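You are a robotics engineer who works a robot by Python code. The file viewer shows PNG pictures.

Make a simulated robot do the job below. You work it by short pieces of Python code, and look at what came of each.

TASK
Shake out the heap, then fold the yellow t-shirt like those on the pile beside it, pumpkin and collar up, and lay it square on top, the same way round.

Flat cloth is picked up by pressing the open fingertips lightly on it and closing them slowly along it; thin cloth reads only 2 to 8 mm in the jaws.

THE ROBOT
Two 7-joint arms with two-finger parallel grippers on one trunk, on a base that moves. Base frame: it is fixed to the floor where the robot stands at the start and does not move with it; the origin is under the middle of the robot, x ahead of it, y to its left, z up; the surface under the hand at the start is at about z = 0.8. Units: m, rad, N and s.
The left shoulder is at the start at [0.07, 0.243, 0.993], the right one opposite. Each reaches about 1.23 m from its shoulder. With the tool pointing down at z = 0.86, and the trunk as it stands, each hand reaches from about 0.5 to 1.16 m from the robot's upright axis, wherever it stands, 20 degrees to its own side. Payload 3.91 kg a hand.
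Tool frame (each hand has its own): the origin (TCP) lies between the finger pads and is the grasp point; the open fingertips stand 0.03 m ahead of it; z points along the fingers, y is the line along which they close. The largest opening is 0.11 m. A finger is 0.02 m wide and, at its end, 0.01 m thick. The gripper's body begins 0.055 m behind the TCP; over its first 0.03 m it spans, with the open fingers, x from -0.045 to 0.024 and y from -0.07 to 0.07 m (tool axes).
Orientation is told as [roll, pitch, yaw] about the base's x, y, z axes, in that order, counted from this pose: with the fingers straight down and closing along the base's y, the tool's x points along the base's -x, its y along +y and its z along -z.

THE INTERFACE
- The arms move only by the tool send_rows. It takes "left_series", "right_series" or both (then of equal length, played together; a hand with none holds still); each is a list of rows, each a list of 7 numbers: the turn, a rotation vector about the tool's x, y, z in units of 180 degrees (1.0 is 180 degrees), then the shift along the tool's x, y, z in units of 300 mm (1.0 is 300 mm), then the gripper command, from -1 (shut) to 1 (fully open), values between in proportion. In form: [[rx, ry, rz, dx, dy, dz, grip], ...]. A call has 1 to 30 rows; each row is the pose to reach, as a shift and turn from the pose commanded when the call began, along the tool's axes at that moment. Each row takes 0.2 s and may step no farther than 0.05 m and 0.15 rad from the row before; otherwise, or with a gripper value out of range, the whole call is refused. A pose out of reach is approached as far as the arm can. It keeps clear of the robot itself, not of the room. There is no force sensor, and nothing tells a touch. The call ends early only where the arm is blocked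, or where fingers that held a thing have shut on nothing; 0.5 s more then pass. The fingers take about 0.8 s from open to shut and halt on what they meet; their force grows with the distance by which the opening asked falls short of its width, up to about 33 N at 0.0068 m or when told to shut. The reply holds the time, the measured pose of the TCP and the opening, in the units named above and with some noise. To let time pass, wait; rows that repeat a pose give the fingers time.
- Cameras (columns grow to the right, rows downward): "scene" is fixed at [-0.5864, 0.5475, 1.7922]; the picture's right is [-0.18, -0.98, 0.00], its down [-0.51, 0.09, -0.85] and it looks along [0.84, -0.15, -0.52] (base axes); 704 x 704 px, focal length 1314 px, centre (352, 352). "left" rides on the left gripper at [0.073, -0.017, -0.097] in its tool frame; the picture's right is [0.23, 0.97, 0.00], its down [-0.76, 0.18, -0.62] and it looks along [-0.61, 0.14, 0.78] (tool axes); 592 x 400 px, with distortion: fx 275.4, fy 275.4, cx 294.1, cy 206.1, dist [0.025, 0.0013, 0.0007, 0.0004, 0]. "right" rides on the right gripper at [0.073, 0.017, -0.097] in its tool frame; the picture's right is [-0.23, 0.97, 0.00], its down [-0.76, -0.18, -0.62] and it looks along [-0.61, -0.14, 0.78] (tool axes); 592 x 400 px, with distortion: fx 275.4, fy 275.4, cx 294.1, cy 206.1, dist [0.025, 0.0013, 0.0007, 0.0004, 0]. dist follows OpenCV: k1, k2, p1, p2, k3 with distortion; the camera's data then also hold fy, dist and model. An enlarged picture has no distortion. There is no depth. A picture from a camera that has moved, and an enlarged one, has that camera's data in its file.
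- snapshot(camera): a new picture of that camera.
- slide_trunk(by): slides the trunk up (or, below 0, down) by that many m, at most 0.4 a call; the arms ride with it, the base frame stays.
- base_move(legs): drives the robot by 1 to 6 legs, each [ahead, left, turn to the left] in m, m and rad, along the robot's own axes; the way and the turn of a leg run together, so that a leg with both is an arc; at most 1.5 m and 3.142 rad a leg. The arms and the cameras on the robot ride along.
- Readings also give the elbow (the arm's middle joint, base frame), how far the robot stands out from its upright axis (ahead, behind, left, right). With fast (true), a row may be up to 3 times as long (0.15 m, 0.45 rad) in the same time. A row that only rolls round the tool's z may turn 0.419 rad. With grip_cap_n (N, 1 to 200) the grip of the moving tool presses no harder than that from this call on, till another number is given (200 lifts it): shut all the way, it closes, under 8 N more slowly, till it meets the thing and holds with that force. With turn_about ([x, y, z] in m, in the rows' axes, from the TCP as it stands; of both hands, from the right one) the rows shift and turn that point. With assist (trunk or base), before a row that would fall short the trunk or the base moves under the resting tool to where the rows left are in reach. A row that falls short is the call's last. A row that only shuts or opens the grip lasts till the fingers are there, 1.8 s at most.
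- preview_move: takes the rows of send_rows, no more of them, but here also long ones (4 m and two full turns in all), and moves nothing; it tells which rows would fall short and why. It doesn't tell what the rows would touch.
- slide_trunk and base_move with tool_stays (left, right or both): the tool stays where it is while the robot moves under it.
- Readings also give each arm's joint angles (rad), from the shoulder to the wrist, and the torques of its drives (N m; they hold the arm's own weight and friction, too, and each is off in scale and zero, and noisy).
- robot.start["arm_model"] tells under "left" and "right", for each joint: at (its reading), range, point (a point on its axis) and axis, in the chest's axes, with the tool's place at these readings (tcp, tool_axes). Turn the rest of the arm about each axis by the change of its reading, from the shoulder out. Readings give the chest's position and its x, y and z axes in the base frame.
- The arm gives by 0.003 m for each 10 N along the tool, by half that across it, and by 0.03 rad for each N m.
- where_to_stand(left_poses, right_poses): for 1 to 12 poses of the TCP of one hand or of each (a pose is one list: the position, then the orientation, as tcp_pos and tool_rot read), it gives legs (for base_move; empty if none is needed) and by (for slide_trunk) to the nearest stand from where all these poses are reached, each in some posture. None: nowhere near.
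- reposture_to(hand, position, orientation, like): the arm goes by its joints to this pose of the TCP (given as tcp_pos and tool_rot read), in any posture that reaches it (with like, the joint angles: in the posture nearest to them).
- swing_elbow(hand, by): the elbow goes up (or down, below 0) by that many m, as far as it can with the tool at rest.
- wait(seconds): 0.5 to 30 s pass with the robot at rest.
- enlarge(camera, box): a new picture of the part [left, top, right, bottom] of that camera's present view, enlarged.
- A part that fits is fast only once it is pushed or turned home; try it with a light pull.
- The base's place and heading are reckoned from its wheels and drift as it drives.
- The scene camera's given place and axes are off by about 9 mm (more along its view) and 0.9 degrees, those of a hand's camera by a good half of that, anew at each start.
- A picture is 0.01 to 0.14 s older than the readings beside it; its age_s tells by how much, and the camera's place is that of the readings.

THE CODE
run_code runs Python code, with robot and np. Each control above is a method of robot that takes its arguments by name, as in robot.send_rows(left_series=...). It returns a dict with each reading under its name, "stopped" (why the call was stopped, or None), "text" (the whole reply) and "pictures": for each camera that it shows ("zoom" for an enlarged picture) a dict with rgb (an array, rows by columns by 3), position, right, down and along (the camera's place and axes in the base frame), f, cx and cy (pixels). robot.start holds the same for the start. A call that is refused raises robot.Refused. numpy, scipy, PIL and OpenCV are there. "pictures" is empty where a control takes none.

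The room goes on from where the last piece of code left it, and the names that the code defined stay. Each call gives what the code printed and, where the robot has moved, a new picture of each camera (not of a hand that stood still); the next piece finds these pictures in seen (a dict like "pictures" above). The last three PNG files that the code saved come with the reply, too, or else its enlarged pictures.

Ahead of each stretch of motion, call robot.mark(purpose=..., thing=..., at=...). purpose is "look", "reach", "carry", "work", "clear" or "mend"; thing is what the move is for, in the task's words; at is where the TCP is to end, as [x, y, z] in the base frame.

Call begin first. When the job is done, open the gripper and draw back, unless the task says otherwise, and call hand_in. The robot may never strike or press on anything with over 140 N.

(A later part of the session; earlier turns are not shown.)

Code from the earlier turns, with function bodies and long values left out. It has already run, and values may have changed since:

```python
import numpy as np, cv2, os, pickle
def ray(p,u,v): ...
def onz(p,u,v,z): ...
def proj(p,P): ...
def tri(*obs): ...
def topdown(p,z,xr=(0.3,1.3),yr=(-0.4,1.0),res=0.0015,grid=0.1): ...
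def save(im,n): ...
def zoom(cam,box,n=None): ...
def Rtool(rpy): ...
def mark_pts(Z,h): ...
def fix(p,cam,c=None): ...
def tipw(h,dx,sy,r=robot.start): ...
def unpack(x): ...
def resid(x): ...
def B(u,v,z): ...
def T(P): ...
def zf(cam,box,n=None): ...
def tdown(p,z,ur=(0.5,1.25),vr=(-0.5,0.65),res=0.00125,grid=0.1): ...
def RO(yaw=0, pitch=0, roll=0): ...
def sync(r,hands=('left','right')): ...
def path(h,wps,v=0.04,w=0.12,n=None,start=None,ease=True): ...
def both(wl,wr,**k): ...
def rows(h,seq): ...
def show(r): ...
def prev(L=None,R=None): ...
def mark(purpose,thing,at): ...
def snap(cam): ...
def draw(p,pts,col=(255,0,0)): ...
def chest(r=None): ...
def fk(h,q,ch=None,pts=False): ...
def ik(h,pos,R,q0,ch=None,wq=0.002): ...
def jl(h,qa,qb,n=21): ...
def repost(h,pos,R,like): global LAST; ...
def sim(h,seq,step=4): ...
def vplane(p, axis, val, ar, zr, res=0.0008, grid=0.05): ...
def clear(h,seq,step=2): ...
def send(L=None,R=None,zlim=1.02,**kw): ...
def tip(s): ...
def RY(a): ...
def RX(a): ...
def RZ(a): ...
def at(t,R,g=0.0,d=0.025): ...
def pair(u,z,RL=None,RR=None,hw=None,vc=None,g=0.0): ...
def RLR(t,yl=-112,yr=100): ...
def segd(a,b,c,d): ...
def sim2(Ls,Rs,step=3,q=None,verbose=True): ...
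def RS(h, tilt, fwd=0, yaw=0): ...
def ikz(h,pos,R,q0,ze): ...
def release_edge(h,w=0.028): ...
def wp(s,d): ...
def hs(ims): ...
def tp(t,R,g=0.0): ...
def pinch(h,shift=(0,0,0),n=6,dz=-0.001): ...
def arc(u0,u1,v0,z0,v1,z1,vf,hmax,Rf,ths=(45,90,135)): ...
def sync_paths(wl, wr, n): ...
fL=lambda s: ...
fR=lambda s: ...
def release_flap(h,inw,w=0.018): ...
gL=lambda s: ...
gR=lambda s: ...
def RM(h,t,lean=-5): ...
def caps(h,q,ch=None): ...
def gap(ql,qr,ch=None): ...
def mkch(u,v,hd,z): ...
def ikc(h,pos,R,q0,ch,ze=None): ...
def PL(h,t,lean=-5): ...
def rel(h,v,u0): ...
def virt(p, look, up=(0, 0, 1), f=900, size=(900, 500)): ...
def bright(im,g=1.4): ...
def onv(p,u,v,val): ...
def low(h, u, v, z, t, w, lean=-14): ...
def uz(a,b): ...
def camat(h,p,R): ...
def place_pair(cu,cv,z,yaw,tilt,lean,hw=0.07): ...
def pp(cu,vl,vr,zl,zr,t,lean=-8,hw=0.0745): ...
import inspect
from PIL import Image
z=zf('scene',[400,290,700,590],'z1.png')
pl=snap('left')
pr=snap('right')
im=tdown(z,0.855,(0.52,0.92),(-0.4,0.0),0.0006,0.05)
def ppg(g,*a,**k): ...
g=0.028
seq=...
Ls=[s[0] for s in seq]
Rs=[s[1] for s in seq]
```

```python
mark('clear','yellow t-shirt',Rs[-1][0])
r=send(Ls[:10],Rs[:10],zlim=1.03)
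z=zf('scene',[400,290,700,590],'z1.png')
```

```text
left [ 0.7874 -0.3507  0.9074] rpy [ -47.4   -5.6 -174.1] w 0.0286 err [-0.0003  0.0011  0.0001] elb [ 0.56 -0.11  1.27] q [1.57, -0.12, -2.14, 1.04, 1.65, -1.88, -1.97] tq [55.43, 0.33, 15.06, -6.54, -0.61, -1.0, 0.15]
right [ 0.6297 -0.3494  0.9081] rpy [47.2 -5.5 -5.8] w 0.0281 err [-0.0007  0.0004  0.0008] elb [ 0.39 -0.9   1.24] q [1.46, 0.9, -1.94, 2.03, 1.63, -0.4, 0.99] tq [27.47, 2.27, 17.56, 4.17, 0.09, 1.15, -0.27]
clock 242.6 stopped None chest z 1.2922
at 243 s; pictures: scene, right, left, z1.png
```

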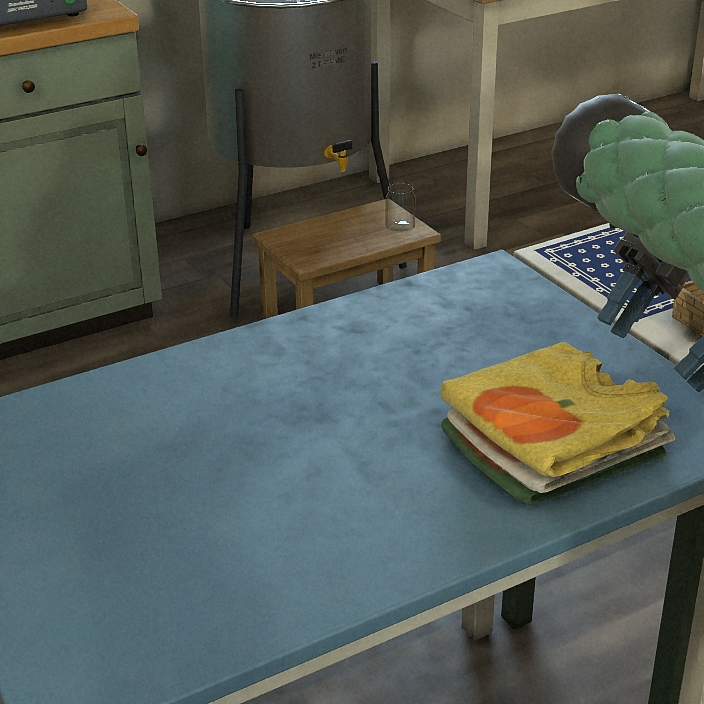

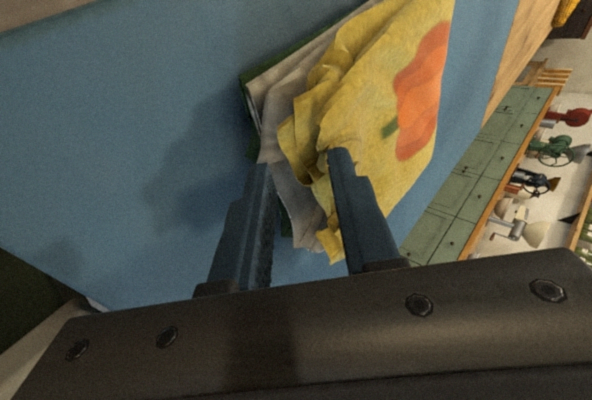

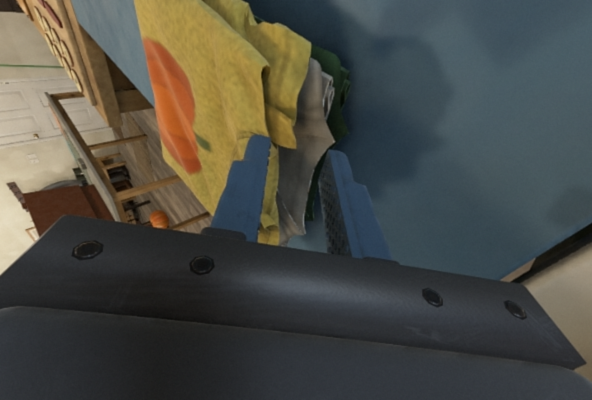

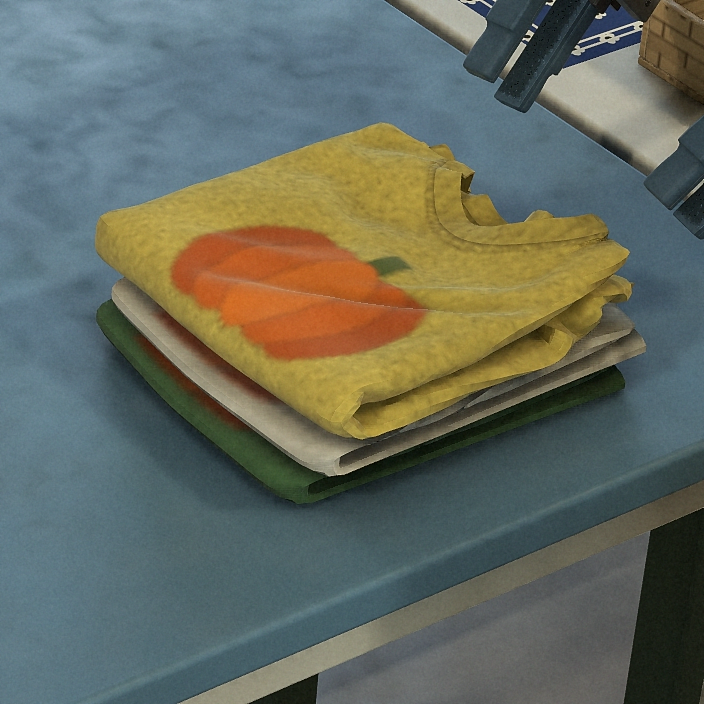

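```python
A_l=snap('left'); A_r=snap('right'); A_s=z
W=[ppg(0.05,0.709,-0.345,-0.345,0.93,0.93,38,hw=0.078),
   ppg(0.09,0.709,-0.335,-0.335,0.99,0.99,24,hw=0.086),
   ppg(0.11,0.709,-0.315,-0.315,1.035,1.035,14,hw=0.092)]
Ls,Rs=sync_paths([k[0] for k in W],[k[1] for k in W],9)
sim2(Ls,Rs,2); prev(Ls,Rs)
```

```text
gap [0.08, 0.08, 0.1, 0.11, 0.12] err [0. 0.] elbow z [1.27 1.23] 
  qL [1.7, 0.19, -1.85, 1.31, 1.77, -1.63, -2.04] qR [1.84, 0.71, -1.98, 2.14, 1.51, -1.01, 1.44]
every row is in reach
at 243 s; pictures: scene
```

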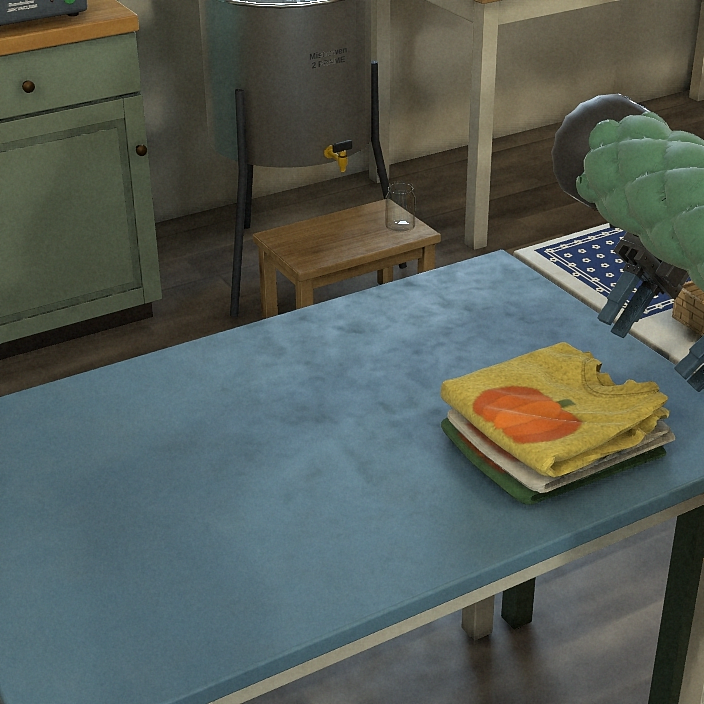

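```python
mark('clear','yellow t-shirt',Rs[-1][0])
r=send(Ls,Rs,zlim=1.03)
z=zf('scene',[400,290,700,590],'z1.png')
```

```text
left [ 0.805  -0.3202  1.0644] rpy [ -14.2   -7.8 -178.1] w 0.1076 err [-0.0002  0.002   0.0006] elb [0.56 0.06 1.36] q [1.71, 0.19, -1.85, 1.33, 1.77, -1.63, -2.02] tq [56.48, 0.32, 19.52, -5.4, -0.32, -0.69, 0.31]
right [ 0.6122 -0.3206  1.0639] rpy [14.1 -7.7 -2.1] w 0.1084 err [-0.0007  0.0016  0.0001] elb [ 0.45 -0.83  1.4 ] q [1.85, 0.72, -1.98, 2.16, 1.51, -1.01, 1.46] tq [27.77, -6.01, 17.57, -2.02, 0.07, 0.67, -0.48]
clock 245.3 stopped None chest z 1.2917
at 245 s; pictures: scene, right, left, z1.png
```

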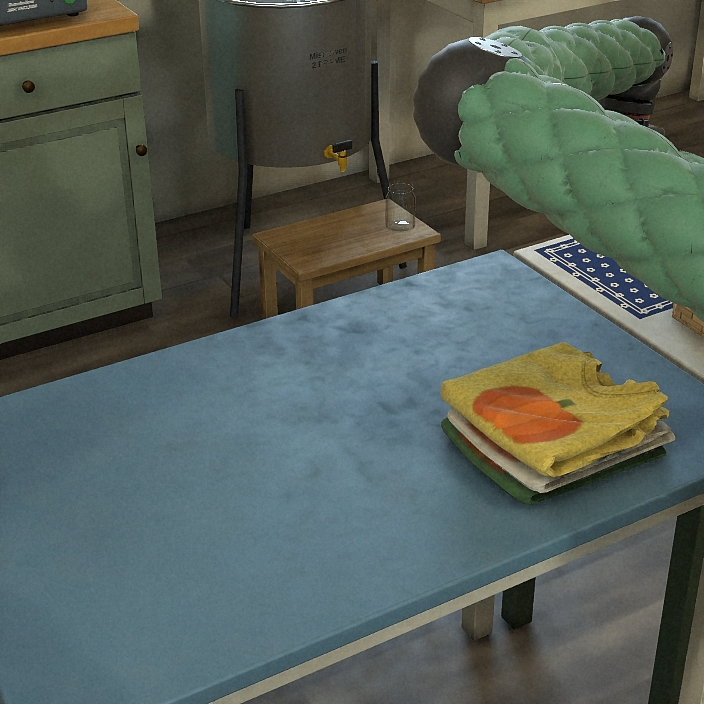

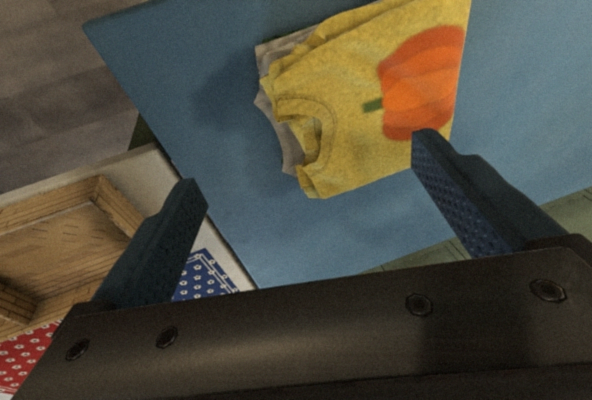

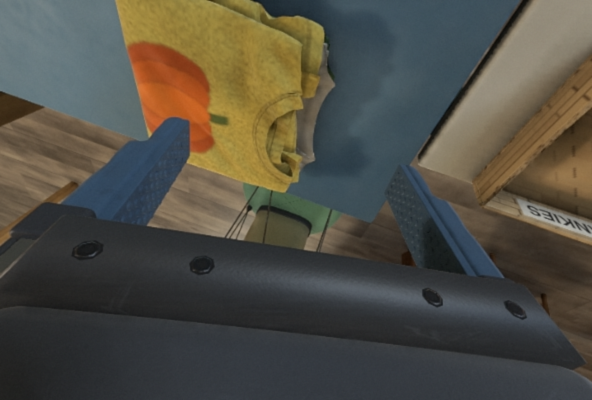

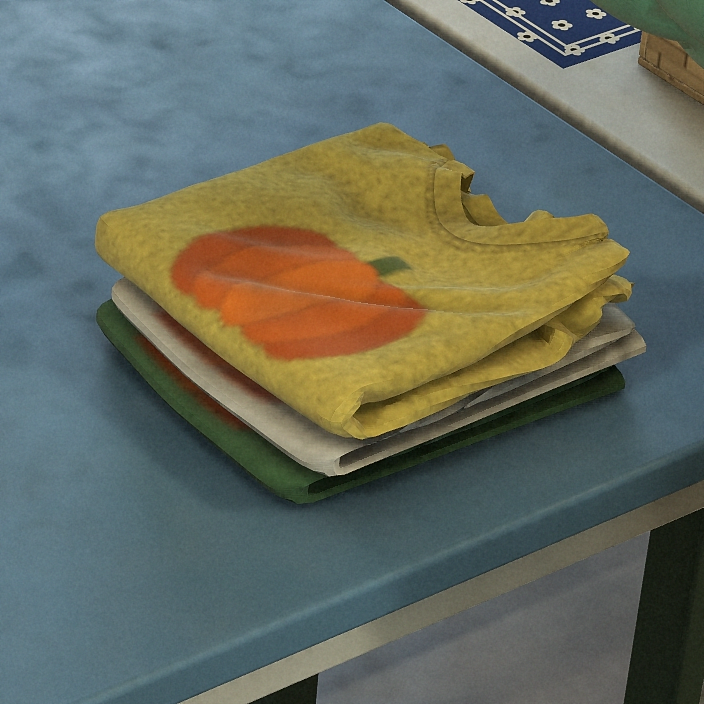

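```python
B_l=snap('left'); B_r=snap('right')
zl=zf('left',[100,0,380,200],'zl.png'); zr=zf('right',[230,0,500,220],'zr.png')
a=tdown(B_l,0.865,(0.54,0.88),(-0.37,-0.02),0.0007,0.05); b=tdown(B_r,0.865,(0.54,0.88),(-0.37,-0.02),0.0007,0.05)
save(np.hstack([a,b]),'td.png')
```

```text
at 245 s; pictures: zl.png, zr.png, td.png
```

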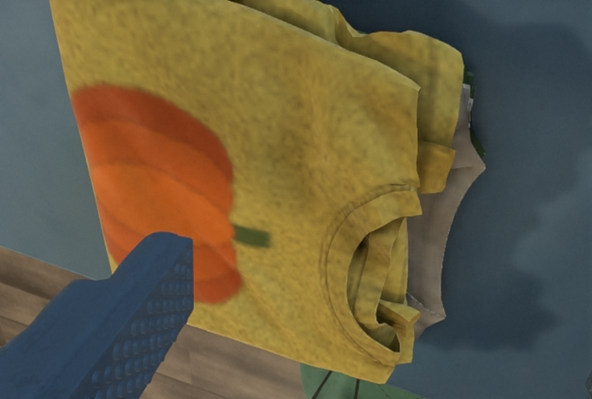

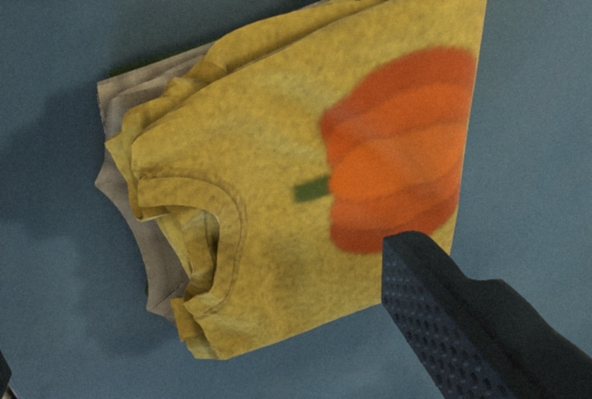

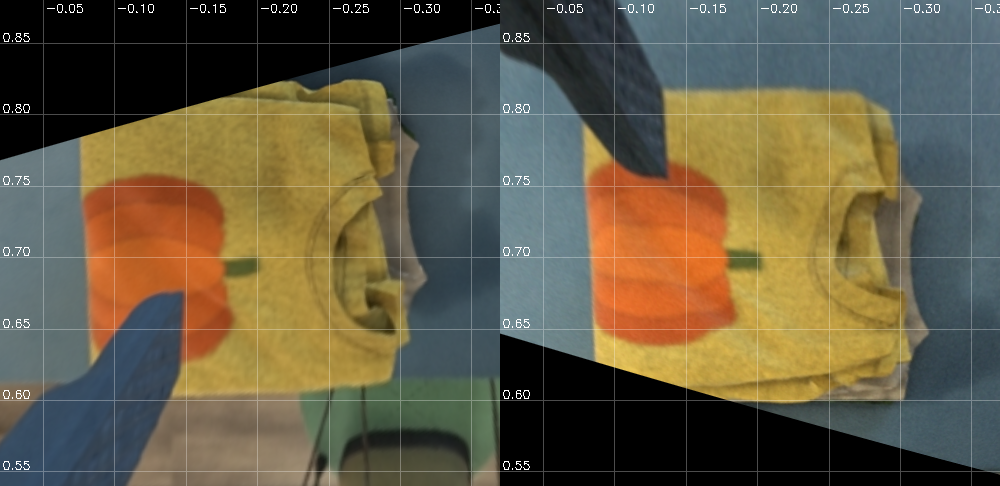

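```python
def tt(*o):
    X,e=tri(*o); return T(X).round(4),e
print('stem tip',tt((z,408,264),(zl,269,239),(zr,295,194)))
print('near shoulder',tt((z,629,252),(zl,386,383),(zr,132,143)))
print('near collar tip',tt((z,607,236),(zl,410,362),(zr,138,180)))
print('far shoulder',tt((z,388,124),(zl,418,88),(zr,219,359)))
s0=robot.start['pictures']['scene']['rgb']; s1=snap('scene')['rgb']
c=lambda s: cv2.resize(s[320:530,420:700],None,fx=2.5,fy=2.5,interpolation=cv2.INTER_CUBIC)
save(np.vstack([c(s0),c(s1)]),'cmp.png')
zs=zf('scene',[520,350,690,520],'zs.png')
```

```text
stem tip (array([ 0.6962, -0.2014,  0.8649]), [0.0011, 0.0008, 0.0012])
near shoulder (array([ 0.6283, -0.2951,  0.8782]), [0.0005, 0.0008, 0.0005])
near collar tip (array([ 0.6499, -0.3011,  0.8742]), [0.0015, 0.0058, 0.0046])
far shoulder (array([ 0.8053, -0.2734,  0.8724]), [0.0004, 0.001, 0.0011])
at 245 s; pictures: cmp.png, zs.png
```

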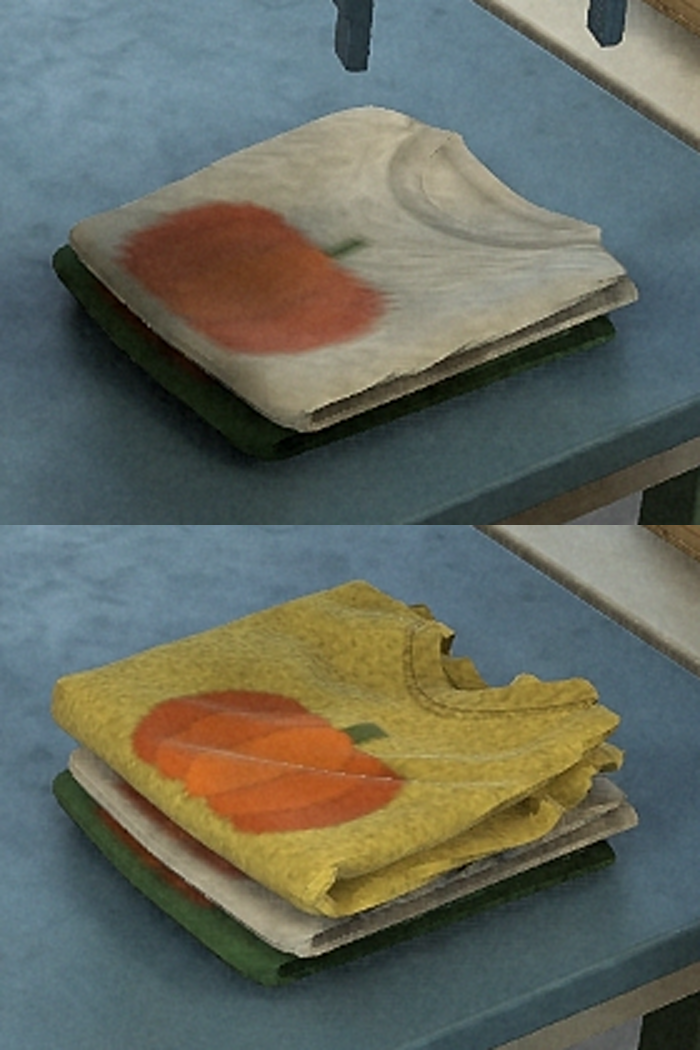

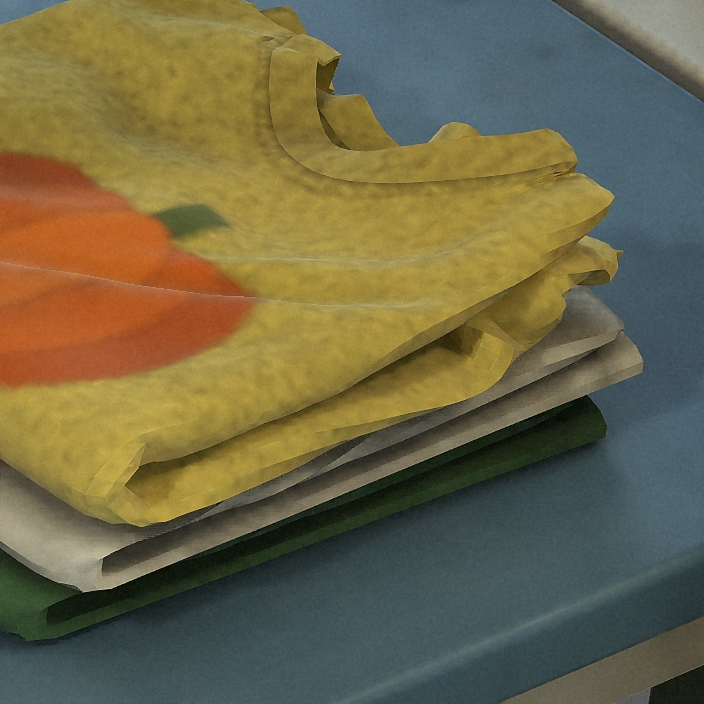

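Request:
hand_in()

```text
Handed in.
```

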